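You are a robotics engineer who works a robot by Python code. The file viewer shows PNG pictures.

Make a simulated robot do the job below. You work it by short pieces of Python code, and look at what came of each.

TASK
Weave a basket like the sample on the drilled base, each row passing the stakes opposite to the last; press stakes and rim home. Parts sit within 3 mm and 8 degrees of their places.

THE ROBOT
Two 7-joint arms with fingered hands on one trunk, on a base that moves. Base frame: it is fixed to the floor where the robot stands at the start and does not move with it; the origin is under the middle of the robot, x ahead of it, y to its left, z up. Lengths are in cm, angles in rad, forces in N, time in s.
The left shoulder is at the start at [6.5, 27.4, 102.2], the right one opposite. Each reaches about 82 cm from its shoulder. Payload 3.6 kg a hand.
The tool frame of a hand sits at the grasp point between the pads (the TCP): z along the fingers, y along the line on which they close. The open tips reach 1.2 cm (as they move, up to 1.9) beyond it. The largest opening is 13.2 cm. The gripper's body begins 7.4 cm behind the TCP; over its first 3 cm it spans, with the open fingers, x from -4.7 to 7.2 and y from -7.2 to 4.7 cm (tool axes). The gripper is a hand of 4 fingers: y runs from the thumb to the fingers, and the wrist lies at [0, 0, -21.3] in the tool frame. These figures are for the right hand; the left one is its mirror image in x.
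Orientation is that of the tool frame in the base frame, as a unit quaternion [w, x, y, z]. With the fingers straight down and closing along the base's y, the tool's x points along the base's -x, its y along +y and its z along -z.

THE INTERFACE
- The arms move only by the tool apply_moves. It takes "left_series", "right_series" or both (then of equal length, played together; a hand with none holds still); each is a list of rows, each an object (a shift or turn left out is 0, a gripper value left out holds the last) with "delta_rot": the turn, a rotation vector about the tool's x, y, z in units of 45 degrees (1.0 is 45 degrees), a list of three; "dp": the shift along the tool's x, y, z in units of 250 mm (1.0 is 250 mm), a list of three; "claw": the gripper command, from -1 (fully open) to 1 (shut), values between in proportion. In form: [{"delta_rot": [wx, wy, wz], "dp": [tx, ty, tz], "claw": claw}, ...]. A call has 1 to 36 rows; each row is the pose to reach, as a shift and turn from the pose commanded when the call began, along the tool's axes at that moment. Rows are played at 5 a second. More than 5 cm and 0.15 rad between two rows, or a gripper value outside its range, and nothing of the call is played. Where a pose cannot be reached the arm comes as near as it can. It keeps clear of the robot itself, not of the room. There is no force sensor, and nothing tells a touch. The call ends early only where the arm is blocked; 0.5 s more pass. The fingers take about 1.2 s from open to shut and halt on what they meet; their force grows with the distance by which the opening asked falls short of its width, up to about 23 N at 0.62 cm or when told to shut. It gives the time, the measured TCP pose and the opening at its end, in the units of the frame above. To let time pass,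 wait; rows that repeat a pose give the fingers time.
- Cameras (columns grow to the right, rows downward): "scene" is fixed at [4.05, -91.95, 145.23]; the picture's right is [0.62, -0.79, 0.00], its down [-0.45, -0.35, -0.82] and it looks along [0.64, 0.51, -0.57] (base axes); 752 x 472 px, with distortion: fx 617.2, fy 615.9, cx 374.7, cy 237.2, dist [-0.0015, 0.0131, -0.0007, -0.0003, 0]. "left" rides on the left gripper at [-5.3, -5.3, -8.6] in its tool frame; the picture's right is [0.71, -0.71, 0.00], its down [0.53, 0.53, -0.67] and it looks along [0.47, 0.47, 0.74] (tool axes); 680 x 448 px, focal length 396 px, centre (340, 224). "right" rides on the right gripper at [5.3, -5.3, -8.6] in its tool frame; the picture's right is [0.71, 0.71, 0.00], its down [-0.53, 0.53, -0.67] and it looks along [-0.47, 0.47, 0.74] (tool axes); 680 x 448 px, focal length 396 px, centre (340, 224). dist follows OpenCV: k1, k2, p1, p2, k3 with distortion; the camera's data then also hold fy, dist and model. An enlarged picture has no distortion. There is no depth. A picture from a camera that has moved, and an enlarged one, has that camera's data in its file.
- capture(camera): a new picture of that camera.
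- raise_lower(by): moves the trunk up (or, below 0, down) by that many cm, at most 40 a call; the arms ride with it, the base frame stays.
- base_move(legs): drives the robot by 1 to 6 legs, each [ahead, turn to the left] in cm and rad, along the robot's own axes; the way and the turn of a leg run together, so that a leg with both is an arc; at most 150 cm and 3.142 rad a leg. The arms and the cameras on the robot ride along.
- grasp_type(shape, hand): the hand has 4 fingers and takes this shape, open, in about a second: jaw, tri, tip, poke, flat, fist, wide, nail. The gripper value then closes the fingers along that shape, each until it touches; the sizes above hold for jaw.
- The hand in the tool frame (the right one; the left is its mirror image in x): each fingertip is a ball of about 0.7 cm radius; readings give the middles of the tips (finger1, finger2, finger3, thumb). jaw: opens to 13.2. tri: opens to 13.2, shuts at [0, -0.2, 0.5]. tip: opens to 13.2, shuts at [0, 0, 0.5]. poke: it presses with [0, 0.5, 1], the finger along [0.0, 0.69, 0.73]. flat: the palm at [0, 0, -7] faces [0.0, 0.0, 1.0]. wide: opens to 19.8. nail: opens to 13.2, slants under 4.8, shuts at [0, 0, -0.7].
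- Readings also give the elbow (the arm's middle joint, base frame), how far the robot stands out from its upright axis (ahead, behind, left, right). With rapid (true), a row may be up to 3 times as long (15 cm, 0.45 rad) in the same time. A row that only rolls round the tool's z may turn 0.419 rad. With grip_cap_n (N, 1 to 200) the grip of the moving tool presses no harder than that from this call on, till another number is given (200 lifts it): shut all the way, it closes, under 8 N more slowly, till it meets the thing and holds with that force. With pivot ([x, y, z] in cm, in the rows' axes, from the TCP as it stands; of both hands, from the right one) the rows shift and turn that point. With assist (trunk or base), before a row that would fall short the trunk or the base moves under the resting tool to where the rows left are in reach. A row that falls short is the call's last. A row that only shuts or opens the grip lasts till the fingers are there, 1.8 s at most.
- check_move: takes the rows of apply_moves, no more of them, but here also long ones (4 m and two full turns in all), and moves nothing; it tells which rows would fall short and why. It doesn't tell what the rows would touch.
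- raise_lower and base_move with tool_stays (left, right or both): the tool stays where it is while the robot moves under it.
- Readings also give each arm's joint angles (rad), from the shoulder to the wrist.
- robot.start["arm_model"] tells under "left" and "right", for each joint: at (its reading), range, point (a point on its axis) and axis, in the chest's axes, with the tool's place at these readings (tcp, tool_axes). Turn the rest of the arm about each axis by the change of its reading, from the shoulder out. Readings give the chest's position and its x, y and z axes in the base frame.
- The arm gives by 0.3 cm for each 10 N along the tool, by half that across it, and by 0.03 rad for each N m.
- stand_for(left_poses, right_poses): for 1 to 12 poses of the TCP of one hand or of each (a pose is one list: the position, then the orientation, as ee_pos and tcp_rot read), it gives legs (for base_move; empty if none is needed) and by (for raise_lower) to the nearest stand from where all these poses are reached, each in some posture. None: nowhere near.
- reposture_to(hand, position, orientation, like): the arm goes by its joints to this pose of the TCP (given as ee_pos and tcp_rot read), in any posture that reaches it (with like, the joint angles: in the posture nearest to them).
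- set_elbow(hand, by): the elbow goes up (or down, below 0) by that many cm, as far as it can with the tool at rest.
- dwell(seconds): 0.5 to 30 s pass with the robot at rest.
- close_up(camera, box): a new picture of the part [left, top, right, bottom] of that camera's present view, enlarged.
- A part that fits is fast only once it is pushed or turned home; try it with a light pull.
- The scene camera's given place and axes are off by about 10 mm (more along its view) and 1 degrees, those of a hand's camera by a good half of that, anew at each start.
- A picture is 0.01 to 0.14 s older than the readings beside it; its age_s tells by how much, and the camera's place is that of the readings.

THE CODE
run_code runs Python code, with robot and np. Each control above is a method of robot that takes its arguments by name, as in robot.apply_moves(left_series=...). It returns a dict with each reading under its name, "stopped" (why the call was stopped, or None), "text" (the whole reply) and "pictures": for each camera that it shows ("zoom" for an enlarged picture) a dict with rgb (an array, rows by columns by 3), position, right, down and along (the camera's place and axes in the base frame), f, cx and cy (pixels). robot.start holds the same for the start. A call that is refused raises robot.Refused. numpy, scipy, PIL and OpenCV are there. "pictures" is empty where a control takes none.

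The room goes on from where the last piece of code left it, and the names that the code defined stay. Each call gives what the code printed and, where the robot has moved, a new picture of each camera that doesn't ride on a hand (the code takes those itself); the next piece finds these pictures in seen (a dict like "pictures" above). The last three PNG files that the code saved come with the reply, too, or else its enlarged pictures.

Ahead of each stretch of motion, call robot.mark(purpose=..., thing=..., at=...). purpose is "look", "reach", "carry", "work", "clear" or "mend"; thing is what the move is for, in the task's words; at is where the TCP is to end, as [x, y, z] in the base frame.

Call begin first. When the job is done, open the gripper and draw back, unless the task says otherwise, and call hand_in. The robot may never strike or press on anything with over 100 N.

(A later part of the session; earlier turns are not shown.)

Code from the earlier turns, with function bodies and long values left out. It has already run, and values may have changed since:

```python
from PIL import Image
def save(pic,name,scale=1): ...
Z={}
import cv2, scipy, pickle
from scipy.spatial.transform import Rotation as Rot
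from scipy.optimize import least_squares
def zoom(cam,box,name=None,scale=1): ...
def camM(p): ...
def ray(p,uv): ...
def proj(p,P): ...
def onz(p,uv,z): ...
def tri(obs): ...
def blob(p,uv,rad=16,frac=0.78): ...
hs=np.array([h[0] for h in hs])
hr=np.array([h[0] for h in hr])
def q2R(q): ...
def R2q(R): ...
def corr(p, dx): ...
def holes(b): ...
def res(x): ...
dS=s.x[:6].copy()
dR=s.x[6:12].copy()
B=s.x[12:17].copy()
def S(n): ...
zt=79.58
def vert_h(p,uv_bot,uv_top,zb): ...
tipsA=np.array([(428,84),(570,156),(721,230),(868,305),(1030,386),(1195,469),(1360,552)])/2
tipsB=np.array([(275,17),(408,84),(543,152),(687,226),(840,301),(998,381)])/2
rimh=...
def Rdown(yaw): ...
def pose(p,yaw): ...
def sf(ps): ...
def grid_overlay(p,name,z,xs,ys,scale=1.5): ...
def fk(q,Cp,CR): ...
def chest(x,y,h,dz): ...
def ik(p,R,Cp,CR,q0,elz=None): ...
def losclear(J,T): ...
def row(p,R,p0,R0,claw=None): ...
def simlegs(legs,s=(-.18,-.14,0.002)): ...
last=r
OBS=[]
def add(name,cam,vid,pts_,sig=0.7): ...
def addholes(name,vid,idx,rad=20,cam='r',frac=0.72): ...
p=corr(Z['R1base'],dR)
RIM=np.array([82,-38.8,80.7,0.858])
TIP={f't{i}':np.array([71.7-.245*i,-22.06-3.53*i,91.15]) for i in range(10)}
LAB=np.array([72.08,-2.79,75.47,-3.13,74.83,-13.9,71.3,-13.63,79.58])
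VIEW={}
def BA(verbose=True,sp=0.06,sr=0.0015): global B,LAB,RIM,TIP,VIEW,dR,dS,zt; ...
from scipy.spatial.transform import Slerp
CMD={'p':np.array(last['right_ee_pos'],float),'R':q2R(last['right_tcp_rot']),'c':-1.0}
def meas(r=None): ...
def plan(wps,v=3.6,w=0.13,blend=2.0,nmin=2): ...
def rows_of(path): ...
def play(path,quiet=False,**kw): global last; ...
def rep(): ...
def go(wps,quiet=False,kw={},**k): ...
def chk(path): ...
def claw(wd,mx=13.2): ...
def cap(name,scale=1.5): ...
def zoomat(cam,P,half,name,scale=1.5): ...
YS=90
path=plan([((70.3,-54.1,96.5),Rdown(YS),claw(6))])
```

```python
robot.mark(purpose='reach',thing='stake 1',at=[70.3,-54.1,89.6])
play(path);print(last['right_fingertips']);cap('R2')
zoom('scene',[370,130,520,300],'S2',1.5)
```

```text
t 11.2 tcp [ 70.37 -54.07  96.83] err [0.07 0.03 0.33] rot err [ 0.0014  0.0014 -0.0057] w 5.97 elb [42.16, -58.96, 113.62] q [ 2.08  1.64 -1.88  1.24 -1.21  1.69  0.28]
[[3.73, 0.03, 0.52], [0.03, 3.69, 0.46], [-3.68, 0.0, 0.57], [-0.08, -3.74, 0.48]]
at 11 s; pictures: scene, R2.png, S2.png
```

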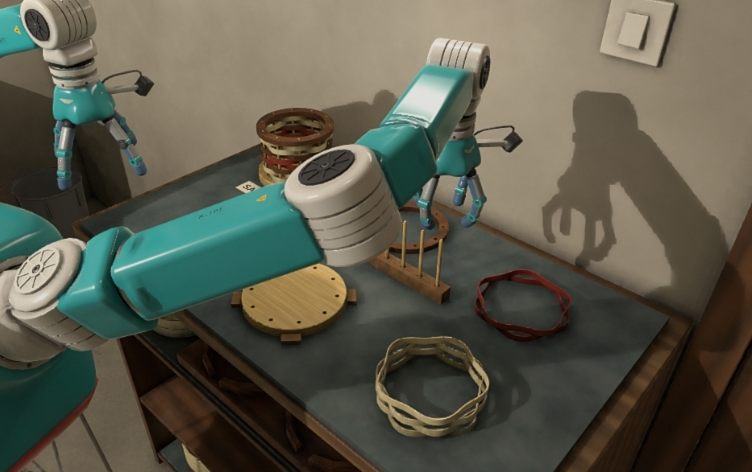

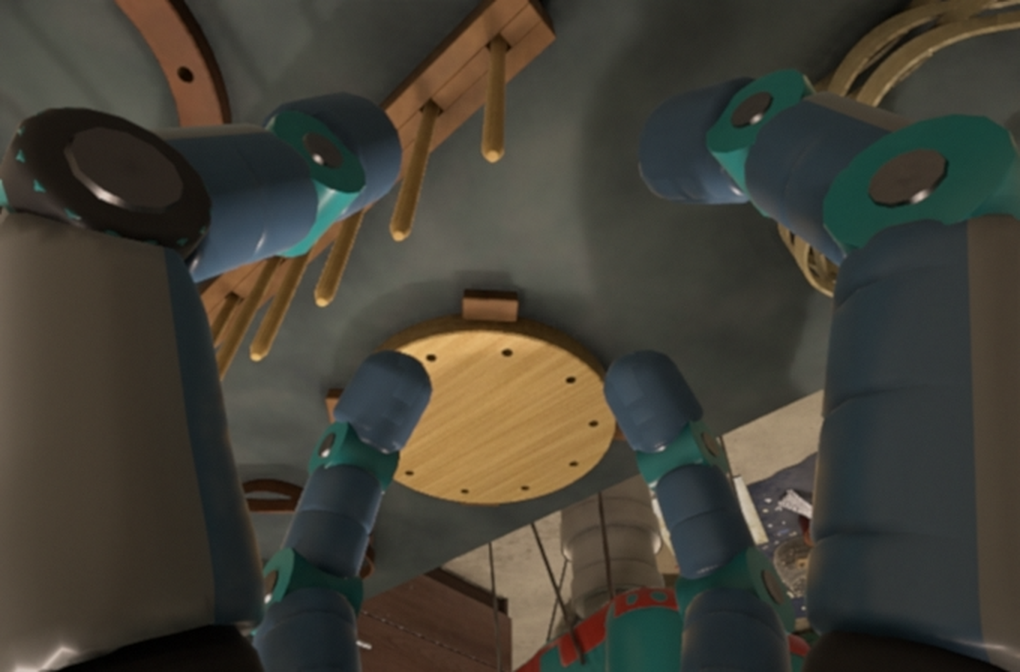

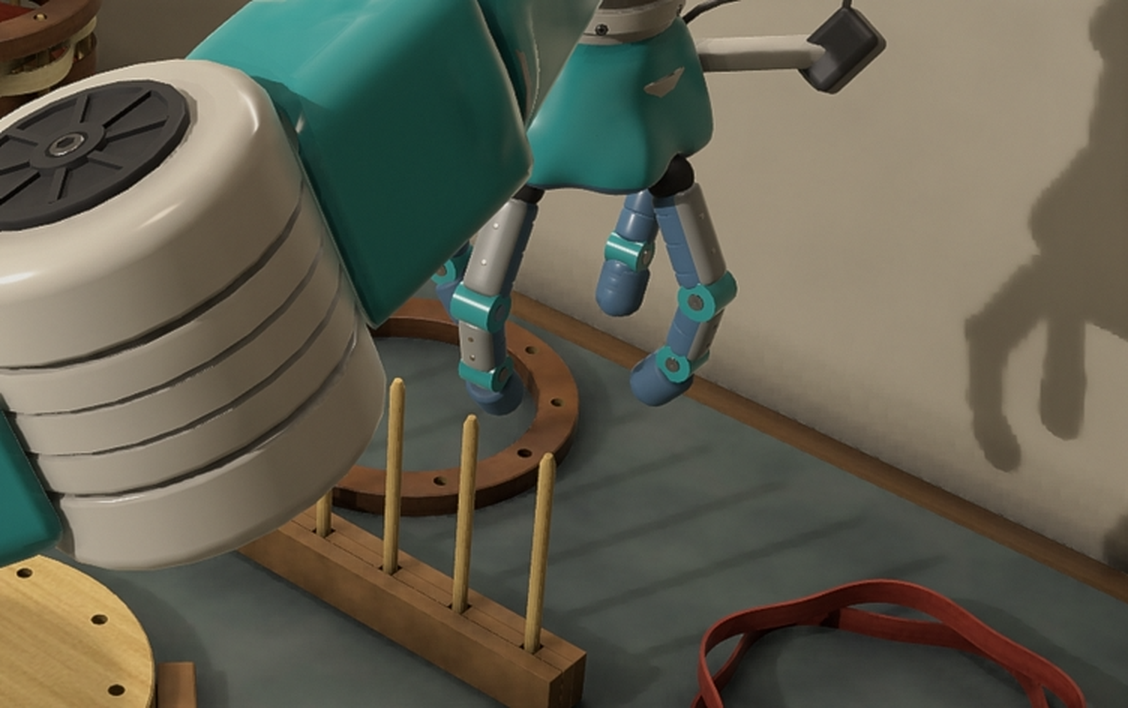

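```python
zoom('right',[255,205,420,345],'R2base',1.5);zoom('right',[150,0,400,250],'R2rack',2);zoom('right',[70,0,200,90],'R2rim',1)
for n,s in(('R2base',1.5),('R2rack',2)):
    p=corr(Z[n],dR);print(np.round(proj(p,holes(B) if n=='R2base' else [TIP[f't{i}'] for i in range(10)])*s))
print(proj(corr(Z['R2rim'],dR),holes([*RIM[:3],B[3],RIM[3]])).round())
```

```text
[[127. 420.]
 [146. 280.]
 [307. 171.]
 [548. 155.]
 [748. 242.]
 [818. 380.]
 [753. 507.]
 [598. 583.]
 [406. 593.]
 [231. 535.]]
[[-232. 1351.]
 [-160. 1293.]
 [ -81. 1226.]
 [   8. 1156.]
 [ 112. 1071.]
 [ 230.  976.]
 [ 361.  870.]
 [ 523.  743.]
 [ 708.  589.]
 [ 937.  405.]]
[[-722.  364.]
 [-895.  -10.]
 [-784. -318.]
 [-383. -358.]
 [  77. -100.]
 [ 353.  277.]
 [ 383.  592.]
 [ 222.  769.]
 [ -62.  788.]
 [-403.  650.]]
at 11 s; pictures: R2base.png, R2rack.png, R2rim.png
```

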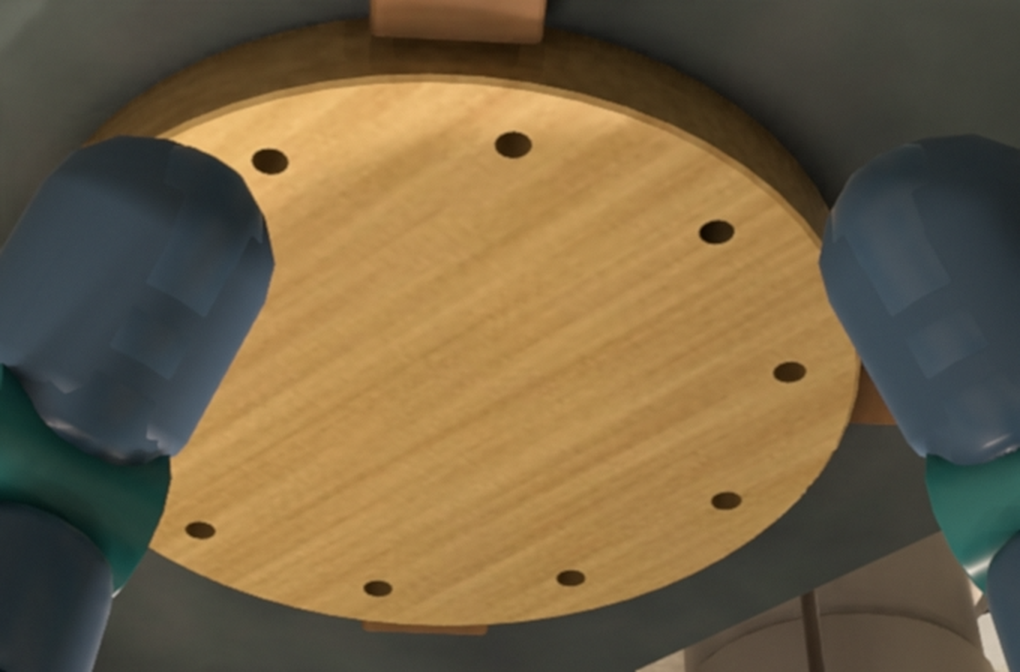

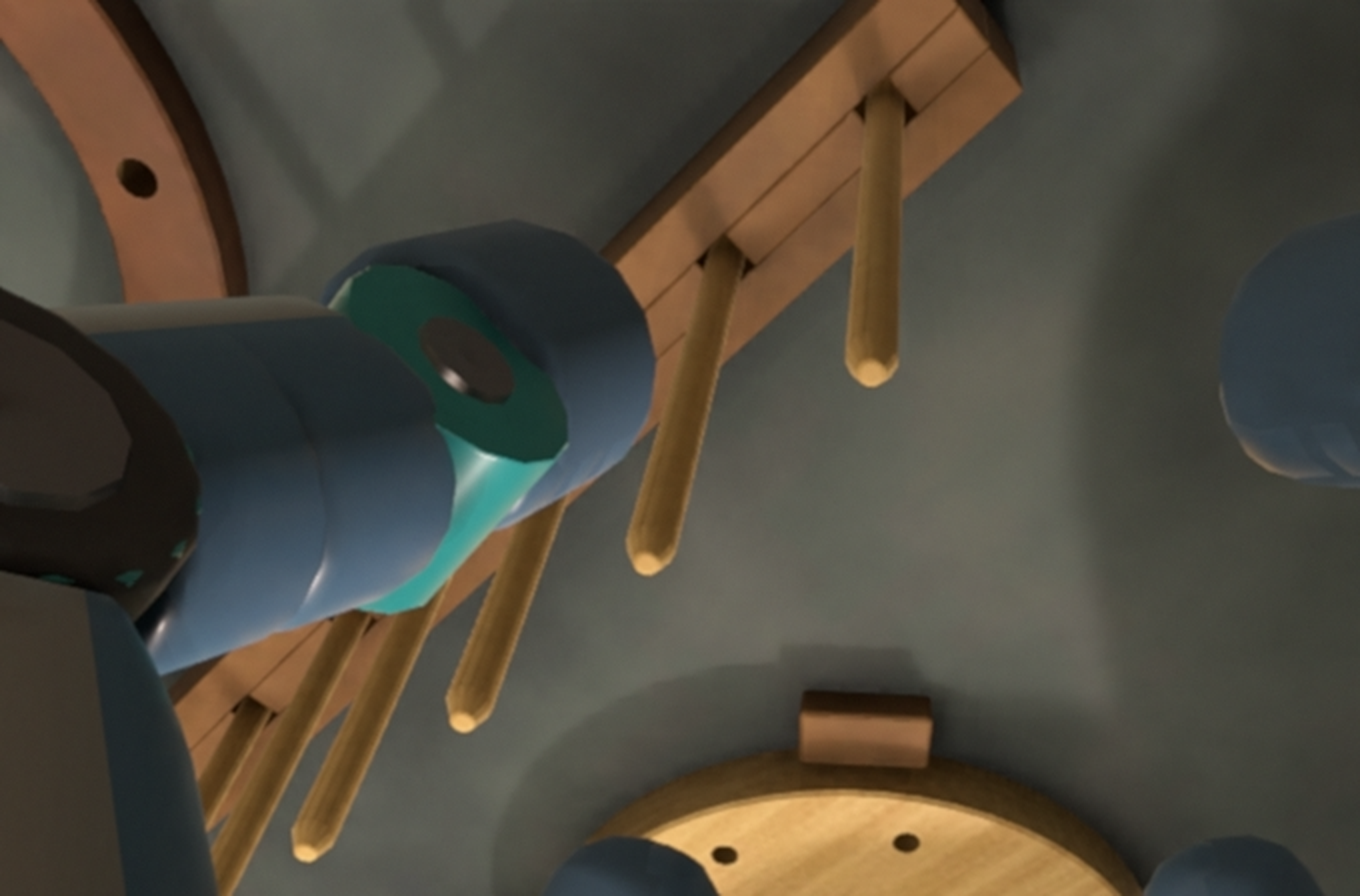

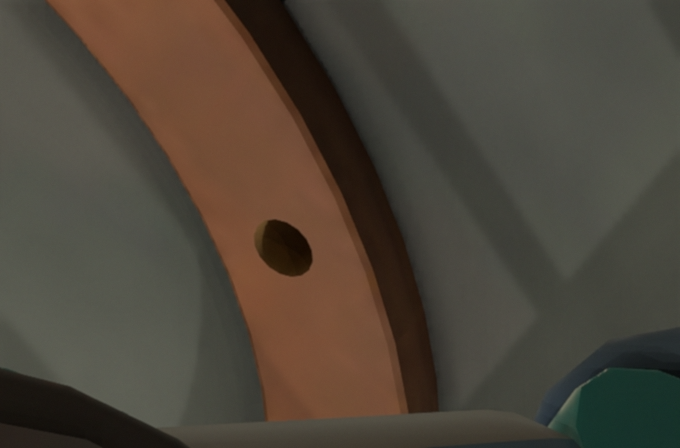

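```python
add('R2base','r',2,{f'h{i}':blob(Z['R2base'],np.array(uv)/1.5,18,0.72)[0]+.5 for i,uv in {2:(269,160),3:(512,144),4:(716,231),5:(789,371),6:(725,500),7:(570,577),8:(377,588),9:(200,530)}.items()},0.4)
add('R2rack','r',2,{'t9':(871/2,372/2),'t8':(648/2,562/2),'t7':(462/2,720/2),'t6':(306/2,852/2)},0.7)
add('R2rim','r',2,{'m5':(284,248)},1)
BA()
```

```text
rms 0.3388364739399046 max 1.8138741452505636
dS [ 0.0678 -0.7138 -0.5143 -0.0155  0.0072 -0.0081] [0.323  0.3148 0.4223 0.0007 0.0031 0.0022]
dR [-0.2242  0.4794  0.7255  0.0028 -0.0022 -0.0004] [0.1322 0.2589 0.2826 0.0012 0.0027 0.0028]
B [ 55.492 -36.318  81.014   6.973   0.87 ] [0.072 0.078 0.38  0.028 0.004]
RIM [ 83.314 -38.472  80.379   0.855] zt 79.16
[[ 73.04 -21.45  90.76]
 [ 72.77 -25.02  90.76]
 [ 72.55 -28.63  90.76]
 [ 72.27 -32.1   90.76]
 [ 72.03 -35.76  90.76]
 [ 71.77 -39.32  90.76]
 [ 71.5  -42.79  90.76]
 [ 71.23 -46.36  90.75]
 [ 70.98 -49.97  90.76]
 [ 70.72 -53.55  90.76]] [0.095 0.086 0.369]
{0: array([-0.0051, -0.0104, -0.0136,  0.0002, -0.0002,  0.0002]), 1: array([-0.0132,  0.0263,  0.0086, -0.0008, -0.0003, -0.001 ]), 2: array([ 0.0133, -0.0051,  0.0213,  0.0007,  0.0004,  0.0008])}
at 11 s; pictures: none, as the robot has not moved
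```

```python
def tips_world(r=None):
    r=r or last;p,R=meas(r);return p+np.array(r['right_fingertips'])@R.T
def overlay(pic,d,name,pts_=None,balls=None,lines=None,scale=1.5):
    pc=corr(pic,d);im=cv2.resize(np.asarray(pic['rgb']).copy(),None,fx=scale,fy=scale,interpolation=cv2.INTER_CUBIC)
    if balls is not None:
        for P in balls:
            u,v=proj(pc,P)[0]*scale;dd=(P-pc['position'])@pc['along']
            cv2.circle(im,(int(u),int(v)),int(0.7/dd*pc['f']*scale),(255,255,0),1);cv2.circle(im,(int(u),int(v)),2,(255,255,0),-1)
    if pts_ is not None:
        for u,v in proj(pc,pts_)*scale: cv2.circle(im,(int(round(u-.5)),int(round(v-.5))),2,(0,255,0),-1)
    for L in lines or []:
        cv2.polylines(im,[((proj(pc,L)*scale-.5)*16).astype(np.int32)],False,(0,255,255),1,cv2.LINE_AA,4)
    Image.fromarray(im).save(name+'.png')
overlay(Z['R2'],dR,'o1',balls=tips_world(),pts_=list(TIP.values()))
zoomat('scene',tips_world(),22,'S2f');overlay(Z['S2f'],dS,'o2',balls=tips_world(),pts_=list(TIP.values()))
```

```text
at 11 s; pictures: o1.png, S2f.png, o2.png
```

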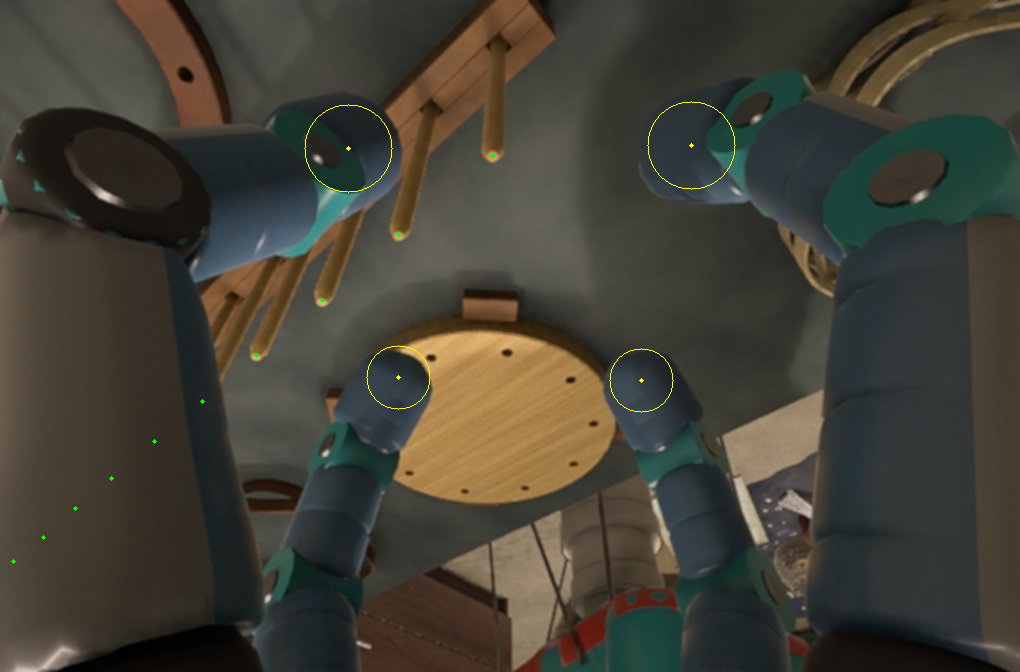

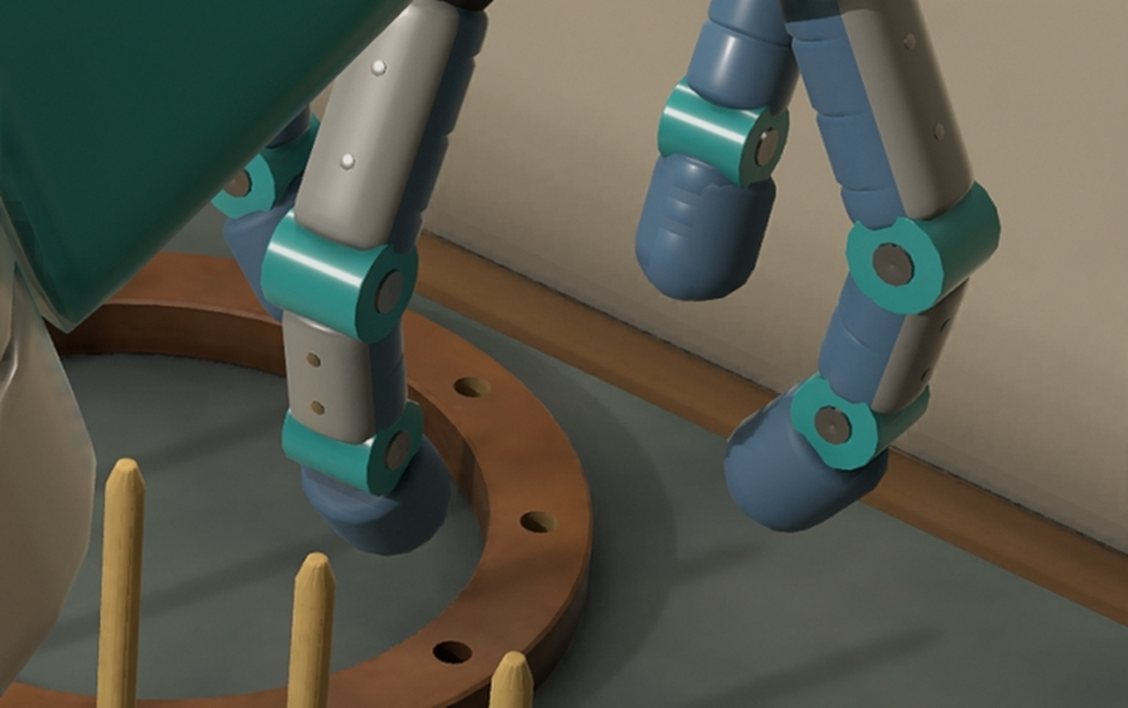

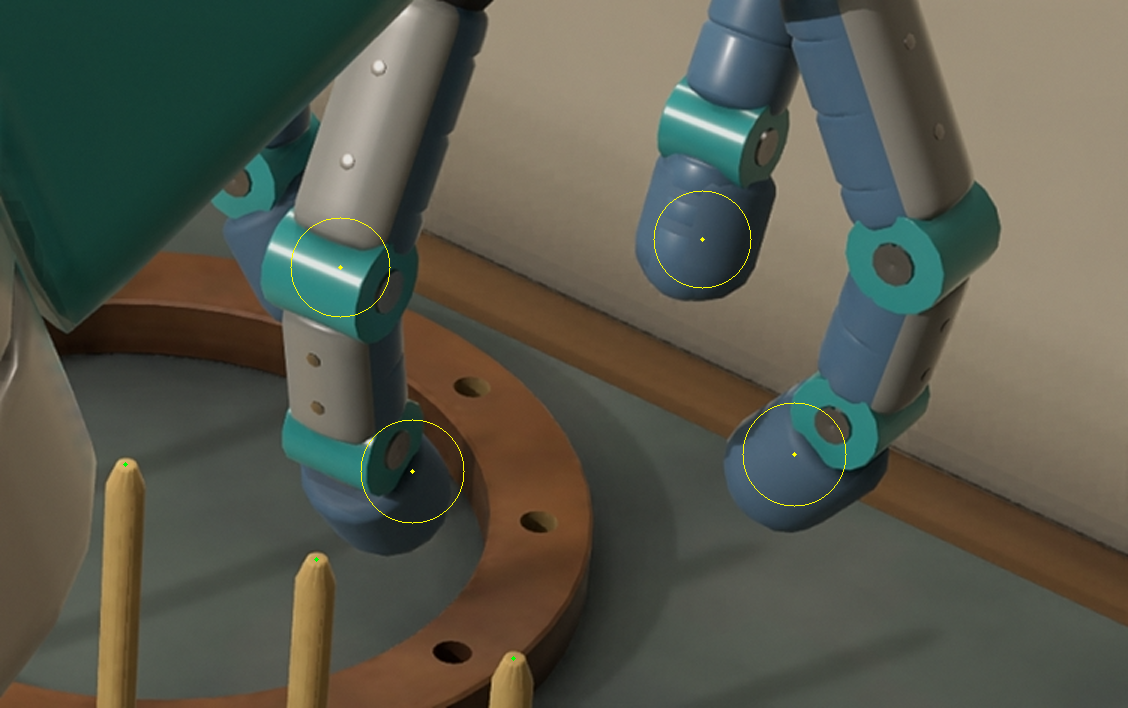

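```python
import inspect
ZP=[81.27,0.12]
def BA(verbose=True,sp=0.06,sr=0.0015):
    global dS,dR,B,RIM,TIP,LAB,zt,VIEW
    vids=sorted({o[2] for o in OBS if o[2] is not None})
    x0=np.r_[dS,dR,B,RIM,LAB,np.array([TIP[f't{i}'] for i in range(10)]).ravel(),np.zeros(6*len(vids))]
    groups={}
    for o in OBS: groups.setdefault(id(o[0]),[]).append(o)
    def unpack(x):
        P={f'h{i}':h for i,h in enumerate(holes(x[12:17]))}
        P.update({f'm{i}':h for i,h in enumerate(holes([x[17],x[18],x[19],x[15],x[20]]))})
        for i in range(4):P[f'l{i}']=np.array([x[21+2*i],x[22+2*i],x[29]])
        for i in range(10):P[f't{i}']=x[30+3*i:33+3*i]
        return P
    def f(x):
        P=unpack(x);r=[]
        for g in groups.values():
            p,cam,vid=g[0][:3]
            d=x[:6] if cam=='s' else x[6:12]+x[60+6*vids.index(vid):66+6*vids.index(vid)]
            r.append(((proj(corr(p,d),[P[o[3]] for o in g])-[o[4] for o in g])/np.array([o[5] for o in g])[:,None]).ravel())
        tz=x[32:60:3]
        r+=[x[:3]/np.array([.7,.7,1.2]),x[3:6]/0.012,x[6:9]/0.4,x[9:12]/0.007,(tz-tz.mean())/0.015,(x[60:].reshape(-1,6)/np.r_[[sp]*3,[sr]*3]).ravel(),[(x[14]-ZP[0])/ZP[1]]]
        return np.concatenate(r)
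    s=least_squares(f,x0,x_scale='jac');x=s.x
    sd=np.sqrt(np.diag(np.linalg.inv(s.jac.T@s.jac)))
    dS,dR,B,RIM,LAB=x[:6],x[6:12],x[12:17],x[17:21],x[21:30];zt=x[29]
    TIP={f't{i}':x[30+3*i:33+3*i] for i in range(10)};VIEW={v:x[60+6*i:66+6*i] for i,v in enumerate(vids)}
    if verbose:
        print('rms',np.sqrt(np.mean(s.fun**2)).round(2),'max',np.abs(s.fun).max().round(2))
        print('dS',dS.round(4));print('dR',dR.round(4),sd[6:12].round(4));print('B',B.round(3),sd[12:17].round(3));print('RIM',RIM.round(3),'zt',zt.round(3))
        print('tips',x[30:33].round(2),x[57:60].round(2),sd[30:33].round(3));print({k:v.round(4) for k,v in list(VIEW.items())[-3:]})
BA()
YP=131
t=TIP['t9'];bias=meas()[0]-CMD['p']
g=np.array([t[0],t[1],t[2]-0.7])
robot.mark(purpose='reach',thing='stake 1',at=list(g))
go([(g+[0,0,3]-bias,Rdown(YP),claw(2.4)),(g-bias,None,None,1.2)])
print(g,last['right_fingertips']);cap('R3');zoomat('scene',[g],22,'S3');overlay(Z['S3'],dS,'S3',balls=tips_world(),pts_=list(TIP.values()))
```

```text
rms 0.34 max 1.58
dS [ 0.0607 -0.8994 -0.561  -0.0155  0.0071 -0.0081]
dR [-0.234   0.633   0.5882  0.0028 -0.0022 -0.0004] [0.1313 0.1001 0.1849 0.0012 0.0027 0.0028]
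B [ 55.498 -36.312  81.247   6.968   0.87 ] [0.072 0.077 0.114 0.027 0.004]
RIM [ 83.297 -38.465  80.613   0.855] zt 79.398
tips [ 73.03 -21.46  90.99] [ 70.72 -53.53  90.98] [0.094 0.086 0.12 ]
{0: array([-0.0074, -0.0083, -0.0096,  0.0002, -0.0002,  0.0002]), 1: array([-0.0105,  0.0225,  0.0054, -0.0008, -0.0003, -0.001 ]), 2: array([0.0126, 0.0001, 0.0175, 0.0006, 0.0004, 0.0008])}
t 13.8 tcp [ 70.62 -53.51  90.17] err [-0.03  0.05  0.22] rot err [ 0.0017  0.0036 -0.0068] w 2.42 elb [42.08, -59.55, 112.49] q [ 1.91  1.66 -1.86  1.35 -1.21  1.52 -0.4 ]
[ 70.71818435 -53.52846206  90.28120957] [[1.88, -0.01, 0.55], [-0.02, 1.87, 0.46], [-1.93, 0.0, 0.48], [-0.05, -1.94, 0.46]]
at 14 s; pictures: scene, R3.png, S3.png
```

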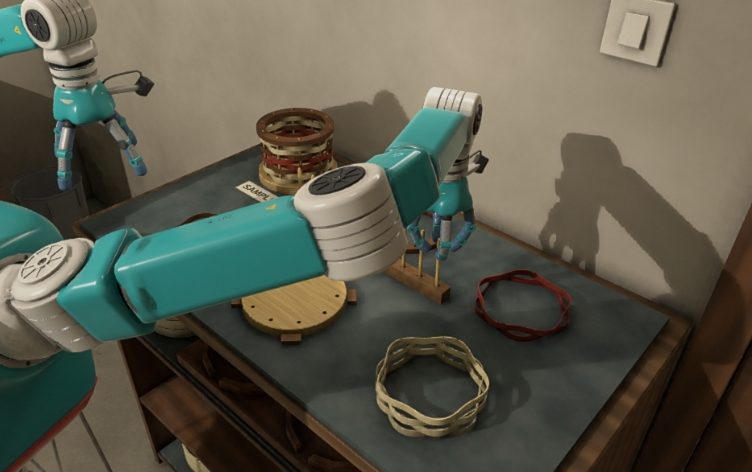

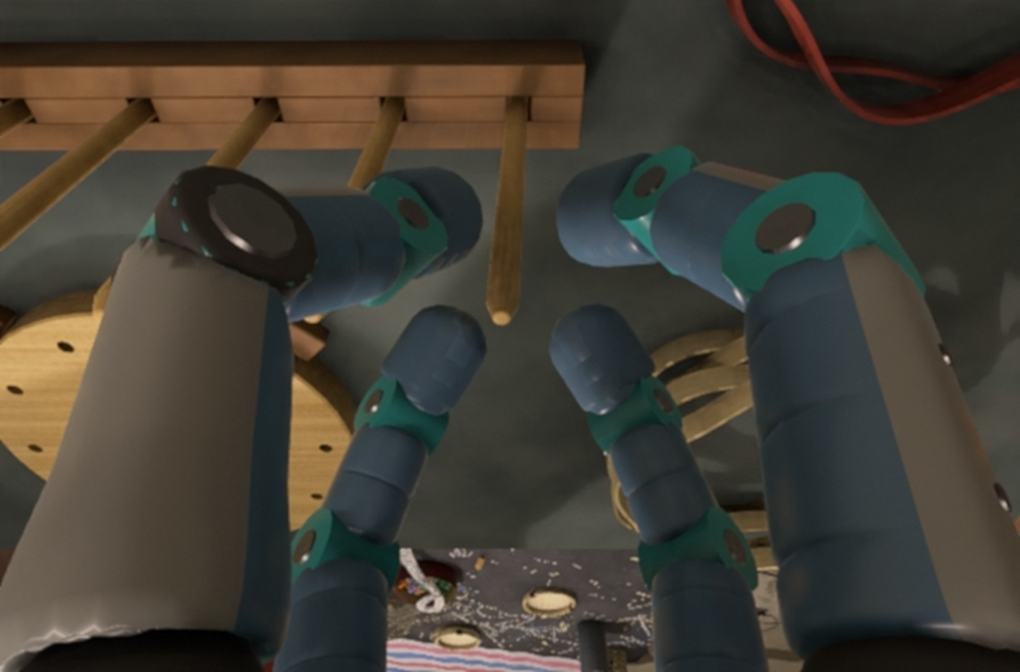

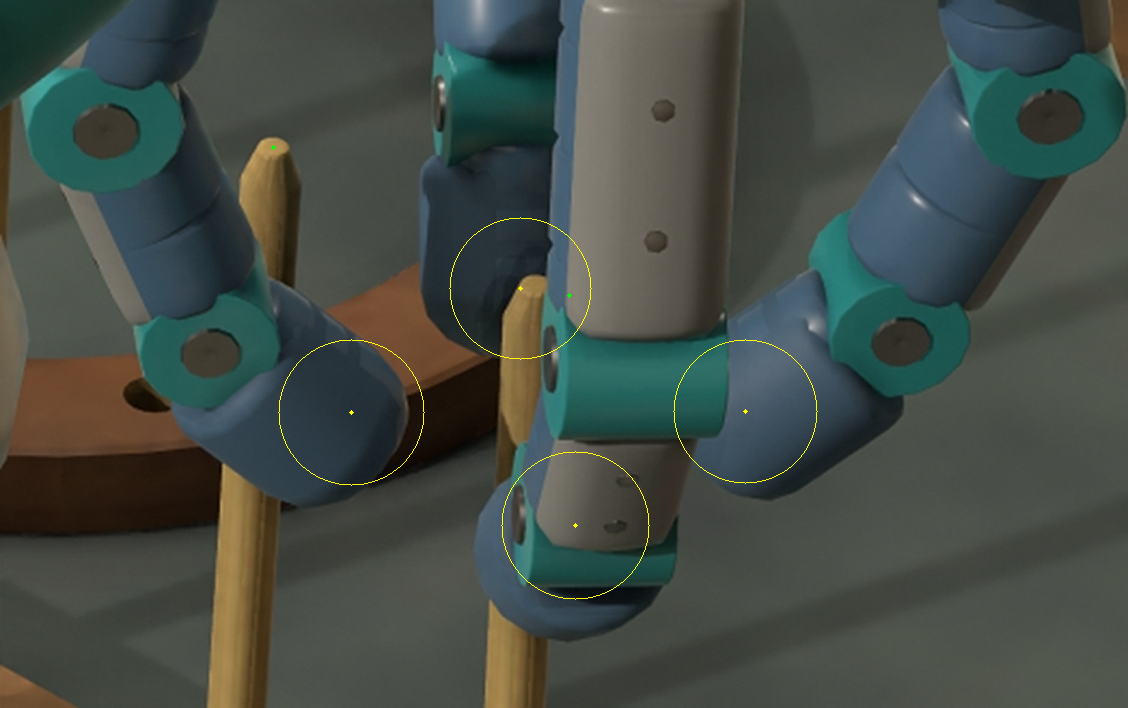

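```python
def grip(c,n=1,**kw): return play([(CMD['p'].copy(),CMD['R'].copy(),c)]*n,**kw)
grip(1.0)
print(last['right_fingertips']);cap('R4');zoomat('scene',[g,g-[0,0,9]],10,'S4')
```

```text
t 15.4 tcp [ 70.63 -53.5   90.22] err [-0.02  0.06  0.27] rot err [ 0.0008  0.0018 -0.0068] w 0.02 elb [42.08, -59.55, 112.49] q [ 1.91  1.66 -1.86  1.35 -1.21  1.52 -0.4 ]
[[0.56, 0.02, 0.49], [-0.06, 0.73, 0.53], [-0.63, 0.01, 0.5], [-0.08, -0.67, 0.44]]
at 15 s; pictures: scene, R4.png, S4.png
```

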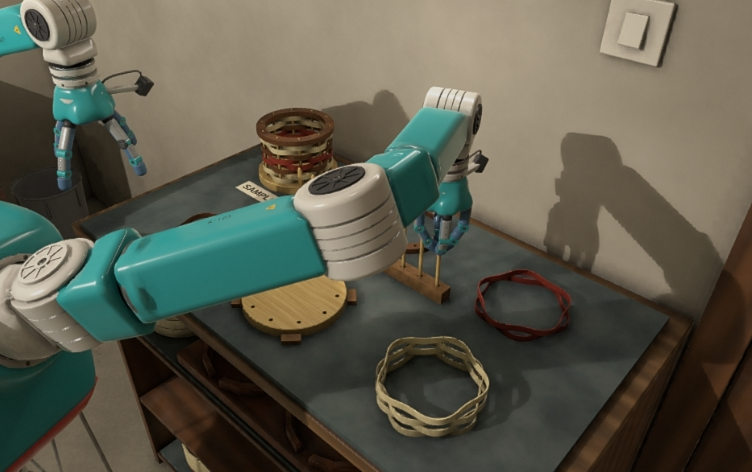

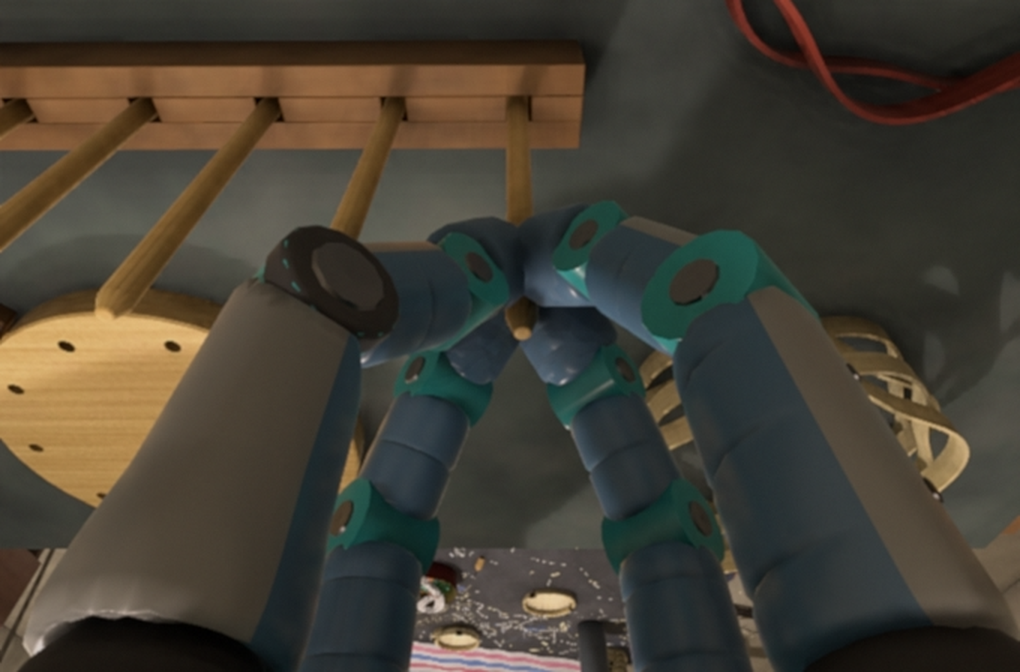

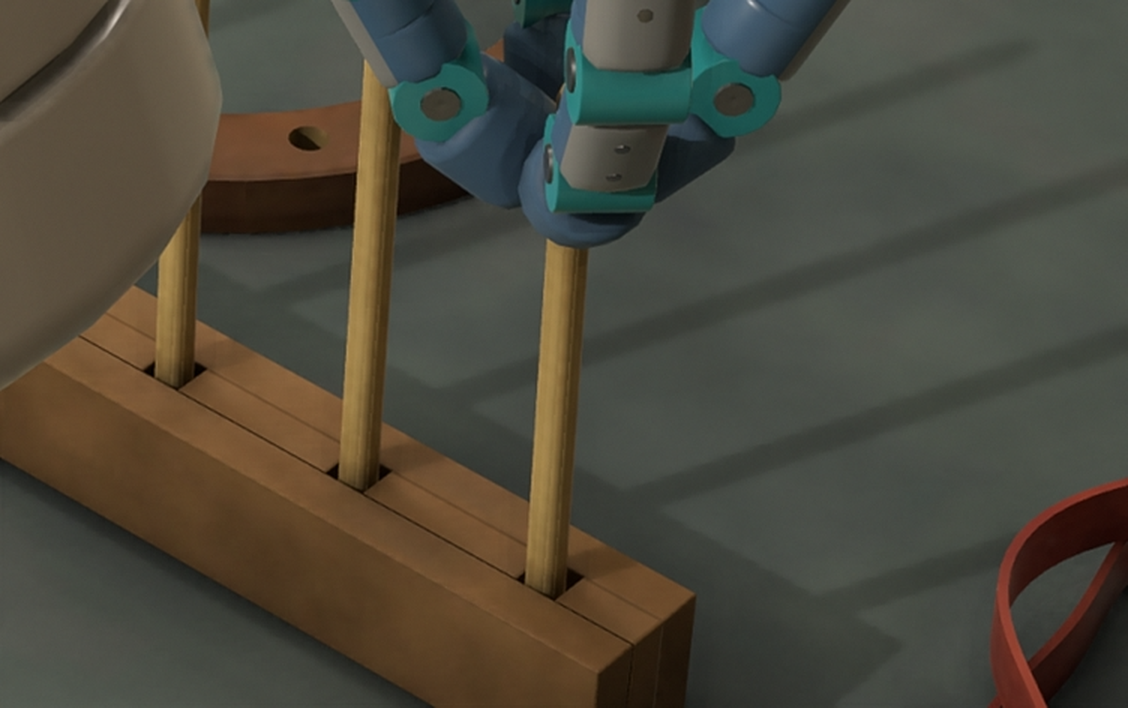

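```python
robot.mark(purpose='carry',thing='stake 1',at=list(g+[0,0,4]))
go([(CMD['p']+[0,0,4],None,None,1.3)])
print(last['right_fingertips']);cap('R5');zoomat('scene',[g+[0,0,2],g-[0,0,9]],8,'S5');zoom('right',[290,40,400,240],'R5z',1.5)
```

```text
t 16.9 tcp [ 70.51 -53.54  94.21] err [-0.14  0.02  0.26] rot err [ 0.0008  0.0018 -0.0068] w 0.03 elb [42.3, -59.33, 113.11] q [ 1.97  1.65 -1.82  1.29 -1.22  1.63 -0.41]
[[0.56, 0.02, 0.49], [-0.06, 0.73, 0.53], [-0.63, 0.01, 0.5], [-0.08, -0.67, 0.44]]
at 17 s; pictures: scene, R5.png, S5.png, R5z.png
```

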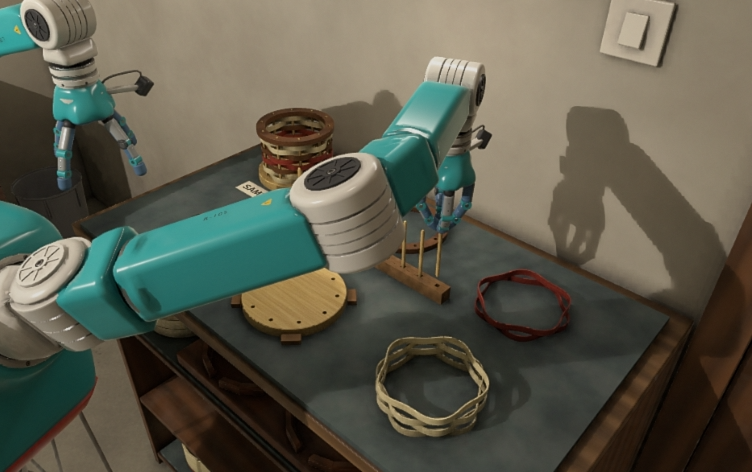

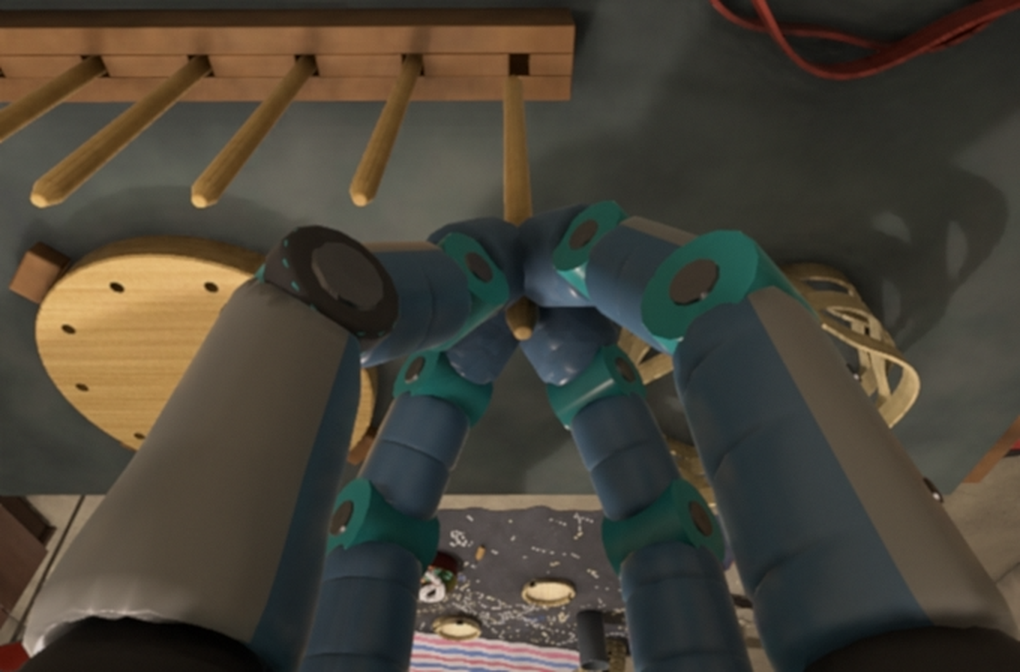

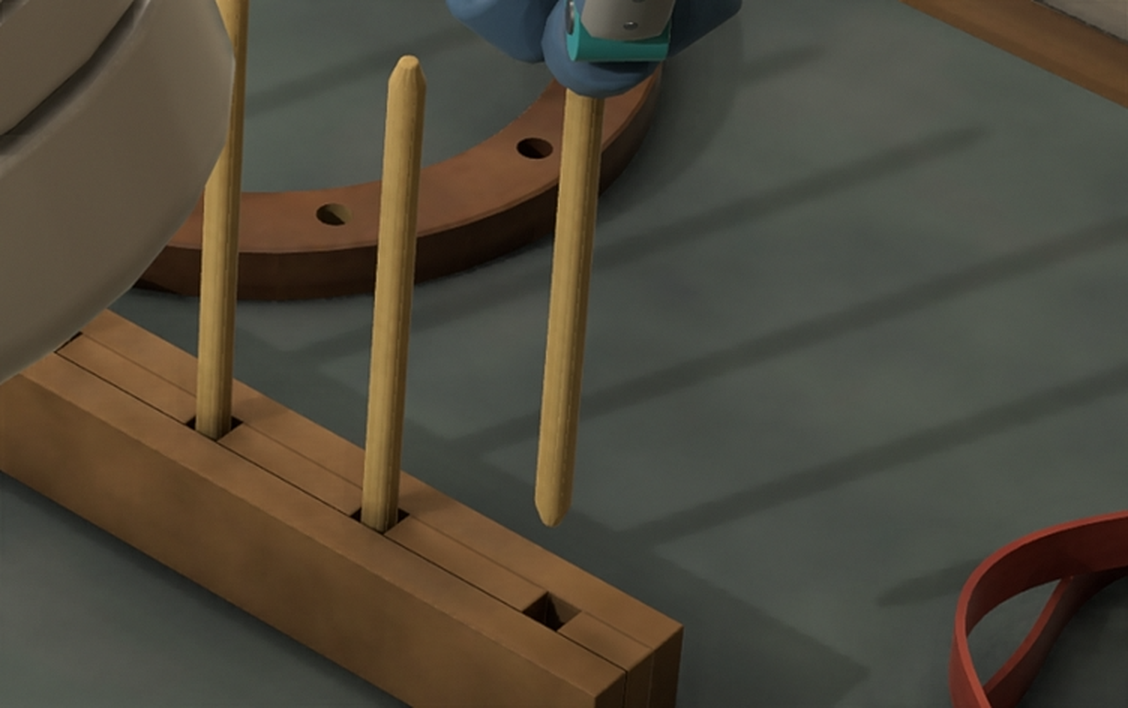

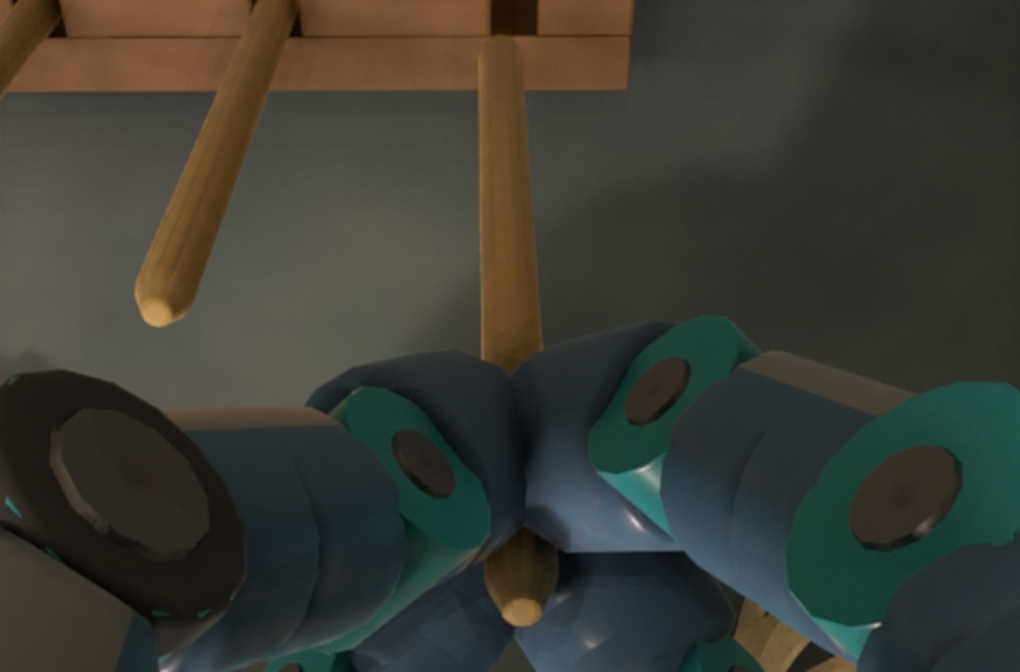

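```python
pS=corr(Z['S5'],dS);pH=corr(Z['R5z'],dR);print(pS['f'],pH['f'])
k=pH['f']*1.5/19.3
X,e=tri([(pS,np.array([552,521])/1.5),(pH,np.array([499.5,35+0.139*k])/1.5)]);p,R=meas()
print(X,e,'tool',R.T@(X-p),'world off',X-p)
# top of stake: on the tool axis plane
d=R.T@ray(pH,np.array([522,611])/1.5)[0];o=R.T@(pH['position']-p);print('cam in tool',o)
for z in(-0.6,-0.8,-1.0):print(z,o+d*(z-o[2])/d[2])
print(proj(pH,[TIP['t8']])*1.5,proj(pS,[TIP['t8']])*1.5)
print(holes(B).round(2),np.degrees(B[4]-np.arange(10)*np.pi/5).round(1))
```

```text
4090.6 886.5
[ 70.6635139  -53.43286943  83.67928089] [np.float64(0.005740092889978699), np.float64(0.005740092889959694)] tool [ 0.03771871 -0.19506812 10.53050874] world off [  0.1535139    0.10713057 -10.53071911]
cam in tool [ 4.50243022 -4.76792847 -8.67884269]
-0.6 [-0.37822404  0.43517922 -0.6       ]
-0.8 [-0.25739846  0.30637098 -0.8       ]
-1.0 [-0.13657288  0.17756273 -1.        ]
[[147.01693793 295.82795577]] [[408.80941722  61.64011779]]
[[ 59.99 -30.98  81.25]
 [ 62.26 -34.64  81.25]
 [ 61.95 -38.94  81.25]
 [ 59.18 -42.23  81.25]
 [ 55.   -43.26  81.25]
 [ 51.01 -41.64  81.25]
 [ 48.73 -37.98  81.25]
 [ 49.04 -33.69  81.25]
 [ 51.82 -30.4   81.25]
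 [ 56.   -29.36  81.25]] [  49.9   13.9  -22.1  -58.1  -94.1 -130.1 -166.1 -202.1 -238.1 -274.1]
at 17 s; pictures: none, as the robot has not moved
```

```python
zoom('right',[10,90,260,255],'R5b',2)
p_=corr(Z['R5b'],dR);print((proj(p_,holes(B))*2).round(),(proj(p_,[TIP[f't{i}'] for i in (6,7,8)])*2).round())
```

```text
[[ 184.  693.]
 [ 359.  540.]
 [ 701.  539.]
 [1028.  691.]
 [1187.  903.]
 [1152. 1081.]
 [ 974. 1178.]
 [ 716. 1178.]
 [ 444. 1082.]
 [ 234.  905.]] [[  59.  210.]
 [ 644.  209.]
 [1234.  206.]]
at 17 s; pictures: R5b.png
```

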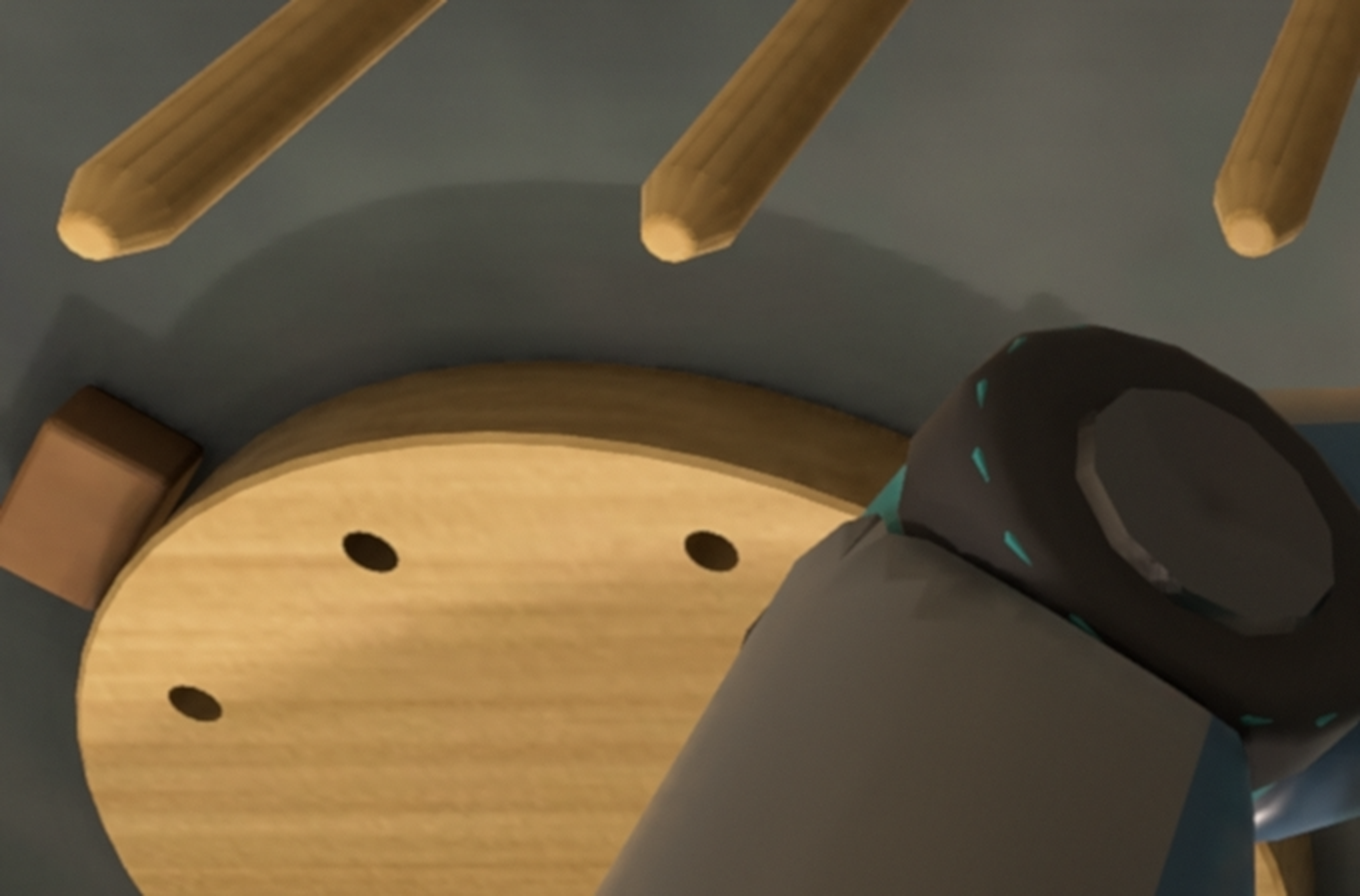

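```python
add('R5b','r',5,{'t6':(88/2,235/2),'t7':(669/2,236/2),'t8':(1249/2,232/2),**{f'h{i}':blob(Z['R5b'],np.array(uv)/2,22,0.72)[0]+.5 for i,uv in {0:(195,703),1:(370,551),2:(711,551)}.items()}},0.7)
add('R4','r',4,{'t6':(106/1.5,312/1.5),**{f'h{i}':blob(Z['R4'],np.array(uv)/1.5,8,0.8)[0]+.5 for i,uv in {0:(15,389),1:(65,346),2:(172,346),9:(35,447)}.items()}},0.6)
BA()
def stake_in_hand():
    pS=corr(Z['S5'],dS);pH=corr(Z['R5z'],dR+VIEW[5])
    X,e=tri([(pS,np.array([552,521])/1.5),(pH,np.array([499.5,35+0.139*k])/1.5)])
    pH0=corr(Z['R5z'],dR);M=camM(pH)@(X-pH['position']);X0=pH0['position']+camM(pH0).T@M
    p,R=meas();print(X,e,'tool',R.T@(X0-p))
    d=R.T@ray(pH0,np.array([522,611])/1.5)[0];o=R.T@(pH0['position']-p);print('cam in tool',o)
    for z in(-0.8,-1.0):print(z,o+d*(z-o[2])/d[2])
    return R.T@(X0-p)
sb=stake_in_hand()
```

```text
rms 6.12 max 42.57
dS [ 1.7448 -1.021  -2.785  -0.0167 -0.0023 -0.0069]
dR [-0.8214  0.2567 -0.5557 -0.0001  0.0211 -0.0027] [0.0887 0.0904 0.134  0.001  0.0022 0.0025]
B [ 55.549 -36.836  81.181   7.108   0.877] [0.046 0.045 0.114 0.02  0.003]
RIM [ 83.737 -38.998  80.568   0.86 ] zt 79.359
tips [ 73.39 -21.6   91.12] [ 71.2  -54.33  91.1 ] [0.087 0.078 0.118]
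{2: array([ 0.6889, -0.274 ,  0.4273, -0.0017, -0.0154,  0.0027]), 4: array([-1.6004,  0.2405, -1.4205,  0.0075,  0.0638, -0.005 ]), 5: array([ 1.1501, -0.1916,  1.0175, -0.0037, -0.0267,  0.0002])}
[ 71.11363676 -54.09613502  83.54450376] [np.float64(0.17043968807676138), np.float64(0.1704396880767721)] tool [ 0.80089633 -1.00790904  9.79623226]
cam in tool [ 4.82315576 -5.92242219 -9.27825445]
-0.8 [-0.14229074 -0.24393046 -0.8       ]
-1.0 [-0.02515704 -0.37788472 -1.        ]
at 17 s; pictures: none, as the robot has not moved
```

```python
OBS[:]=[(o[0],o[1],o[2],'t7',o[4],o[5]) if (o[2]==4 and o[3]=='t6') else o for o in OBS]
BA();sb=stake_in_hand()
```

```text
rms 0.39 max 1.77
dS [ 0.1201 -0.8856 -1.0232 -0.0156  0.0073 -0.0078]
dR [-0.1901  0.6119  0.3807  0.0032 -0.002   0.0001] [0.0887 0.091  0.1306 0.001  0.0022 0.0025]
B [ 55.45  -36.381  81.232   6.997   0.87 ] [0.046 0.046 0.114 0.019 0.003]
RIM [ 83.372 -38.545  80.583   0.855] zt 79.367
tips [ 73.08 -21.46  91.  ] [ 70.74 -53.67  90.99] [0.086 0.076 0.118]
{2: array([ 0.0491, -0.0277,  0.0591,  0.0002,  0.0005,  0.0008]), 4: array([-0.0409,  0.1064, -0.0133,  0.0007,  0.0002,  0.0005]), 5: array([ 0.021 , -0.0903, -0.0307,  0.0004,  0.0004, -0.    ])}
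[ 70.82443274 -53.50950317  83.53241027] [np.float64(0.01228652616563737), np.float64(0.01228652616565019)] tool [ 0.11427986 -0.22022828 10.63730979]
cam in tool [ 4.64235501 -4.84626307 -8.81919671]
-0.8 [-0.19664149  0.31587727 -0.8       ]
-1.0 [-0.07595617  0.18713269 -1.        ]
at 17 s; pictures: none, as the robot has not moved
```

```python
CMD['p']=CMD['p']+[-0.03,0.04,0.27];CMD['R']=Rot.from_rotvec([0.001,0.002,-0.0064]).as_matrix()@CMD['R']
def hover_pose(i,yaw,sb,h=0.7):
    R=Rdown(yaw);return holes(B)[i]+[0,0,h]-R@sb,R
hp,hR=hover_pose(6,131,sb)
robot.mark(purpose='carry',thing='stake 1',at=list(hp-[0,0,2.3]))
path=plan([(np.r_[hp[:2],94.0],hR,None),(hp,None,None,1.2)])
if chk(path):
    play(path);H=holes(B)[6]
    zoomat('right',[H],[65,45],'H1');zoomat('scene',[H],25,'H1s')
```

```text
every row is in reach
right fingertips at the last pose, as now bent (base frame): [[48.7, -38.7, 91.9], [47.7, -38.7, 91.9], [47.9, -37.8, 91.9], [48.7, -37.9, 91.9]]
t 19.6 tcp [ 48.1  -38.34  92.37] err [-0.32 -0.22 -0.2 ] rot err [-0.0008 -0.0018  0.0039] w 0.03 elb [34.8, -63.92, 111.8] q [ 2.06  1.93 -1.6   2.41 -1.13  1.59  0.47]
at 20 s; pictures: scene, H1.png, H1s.png
```

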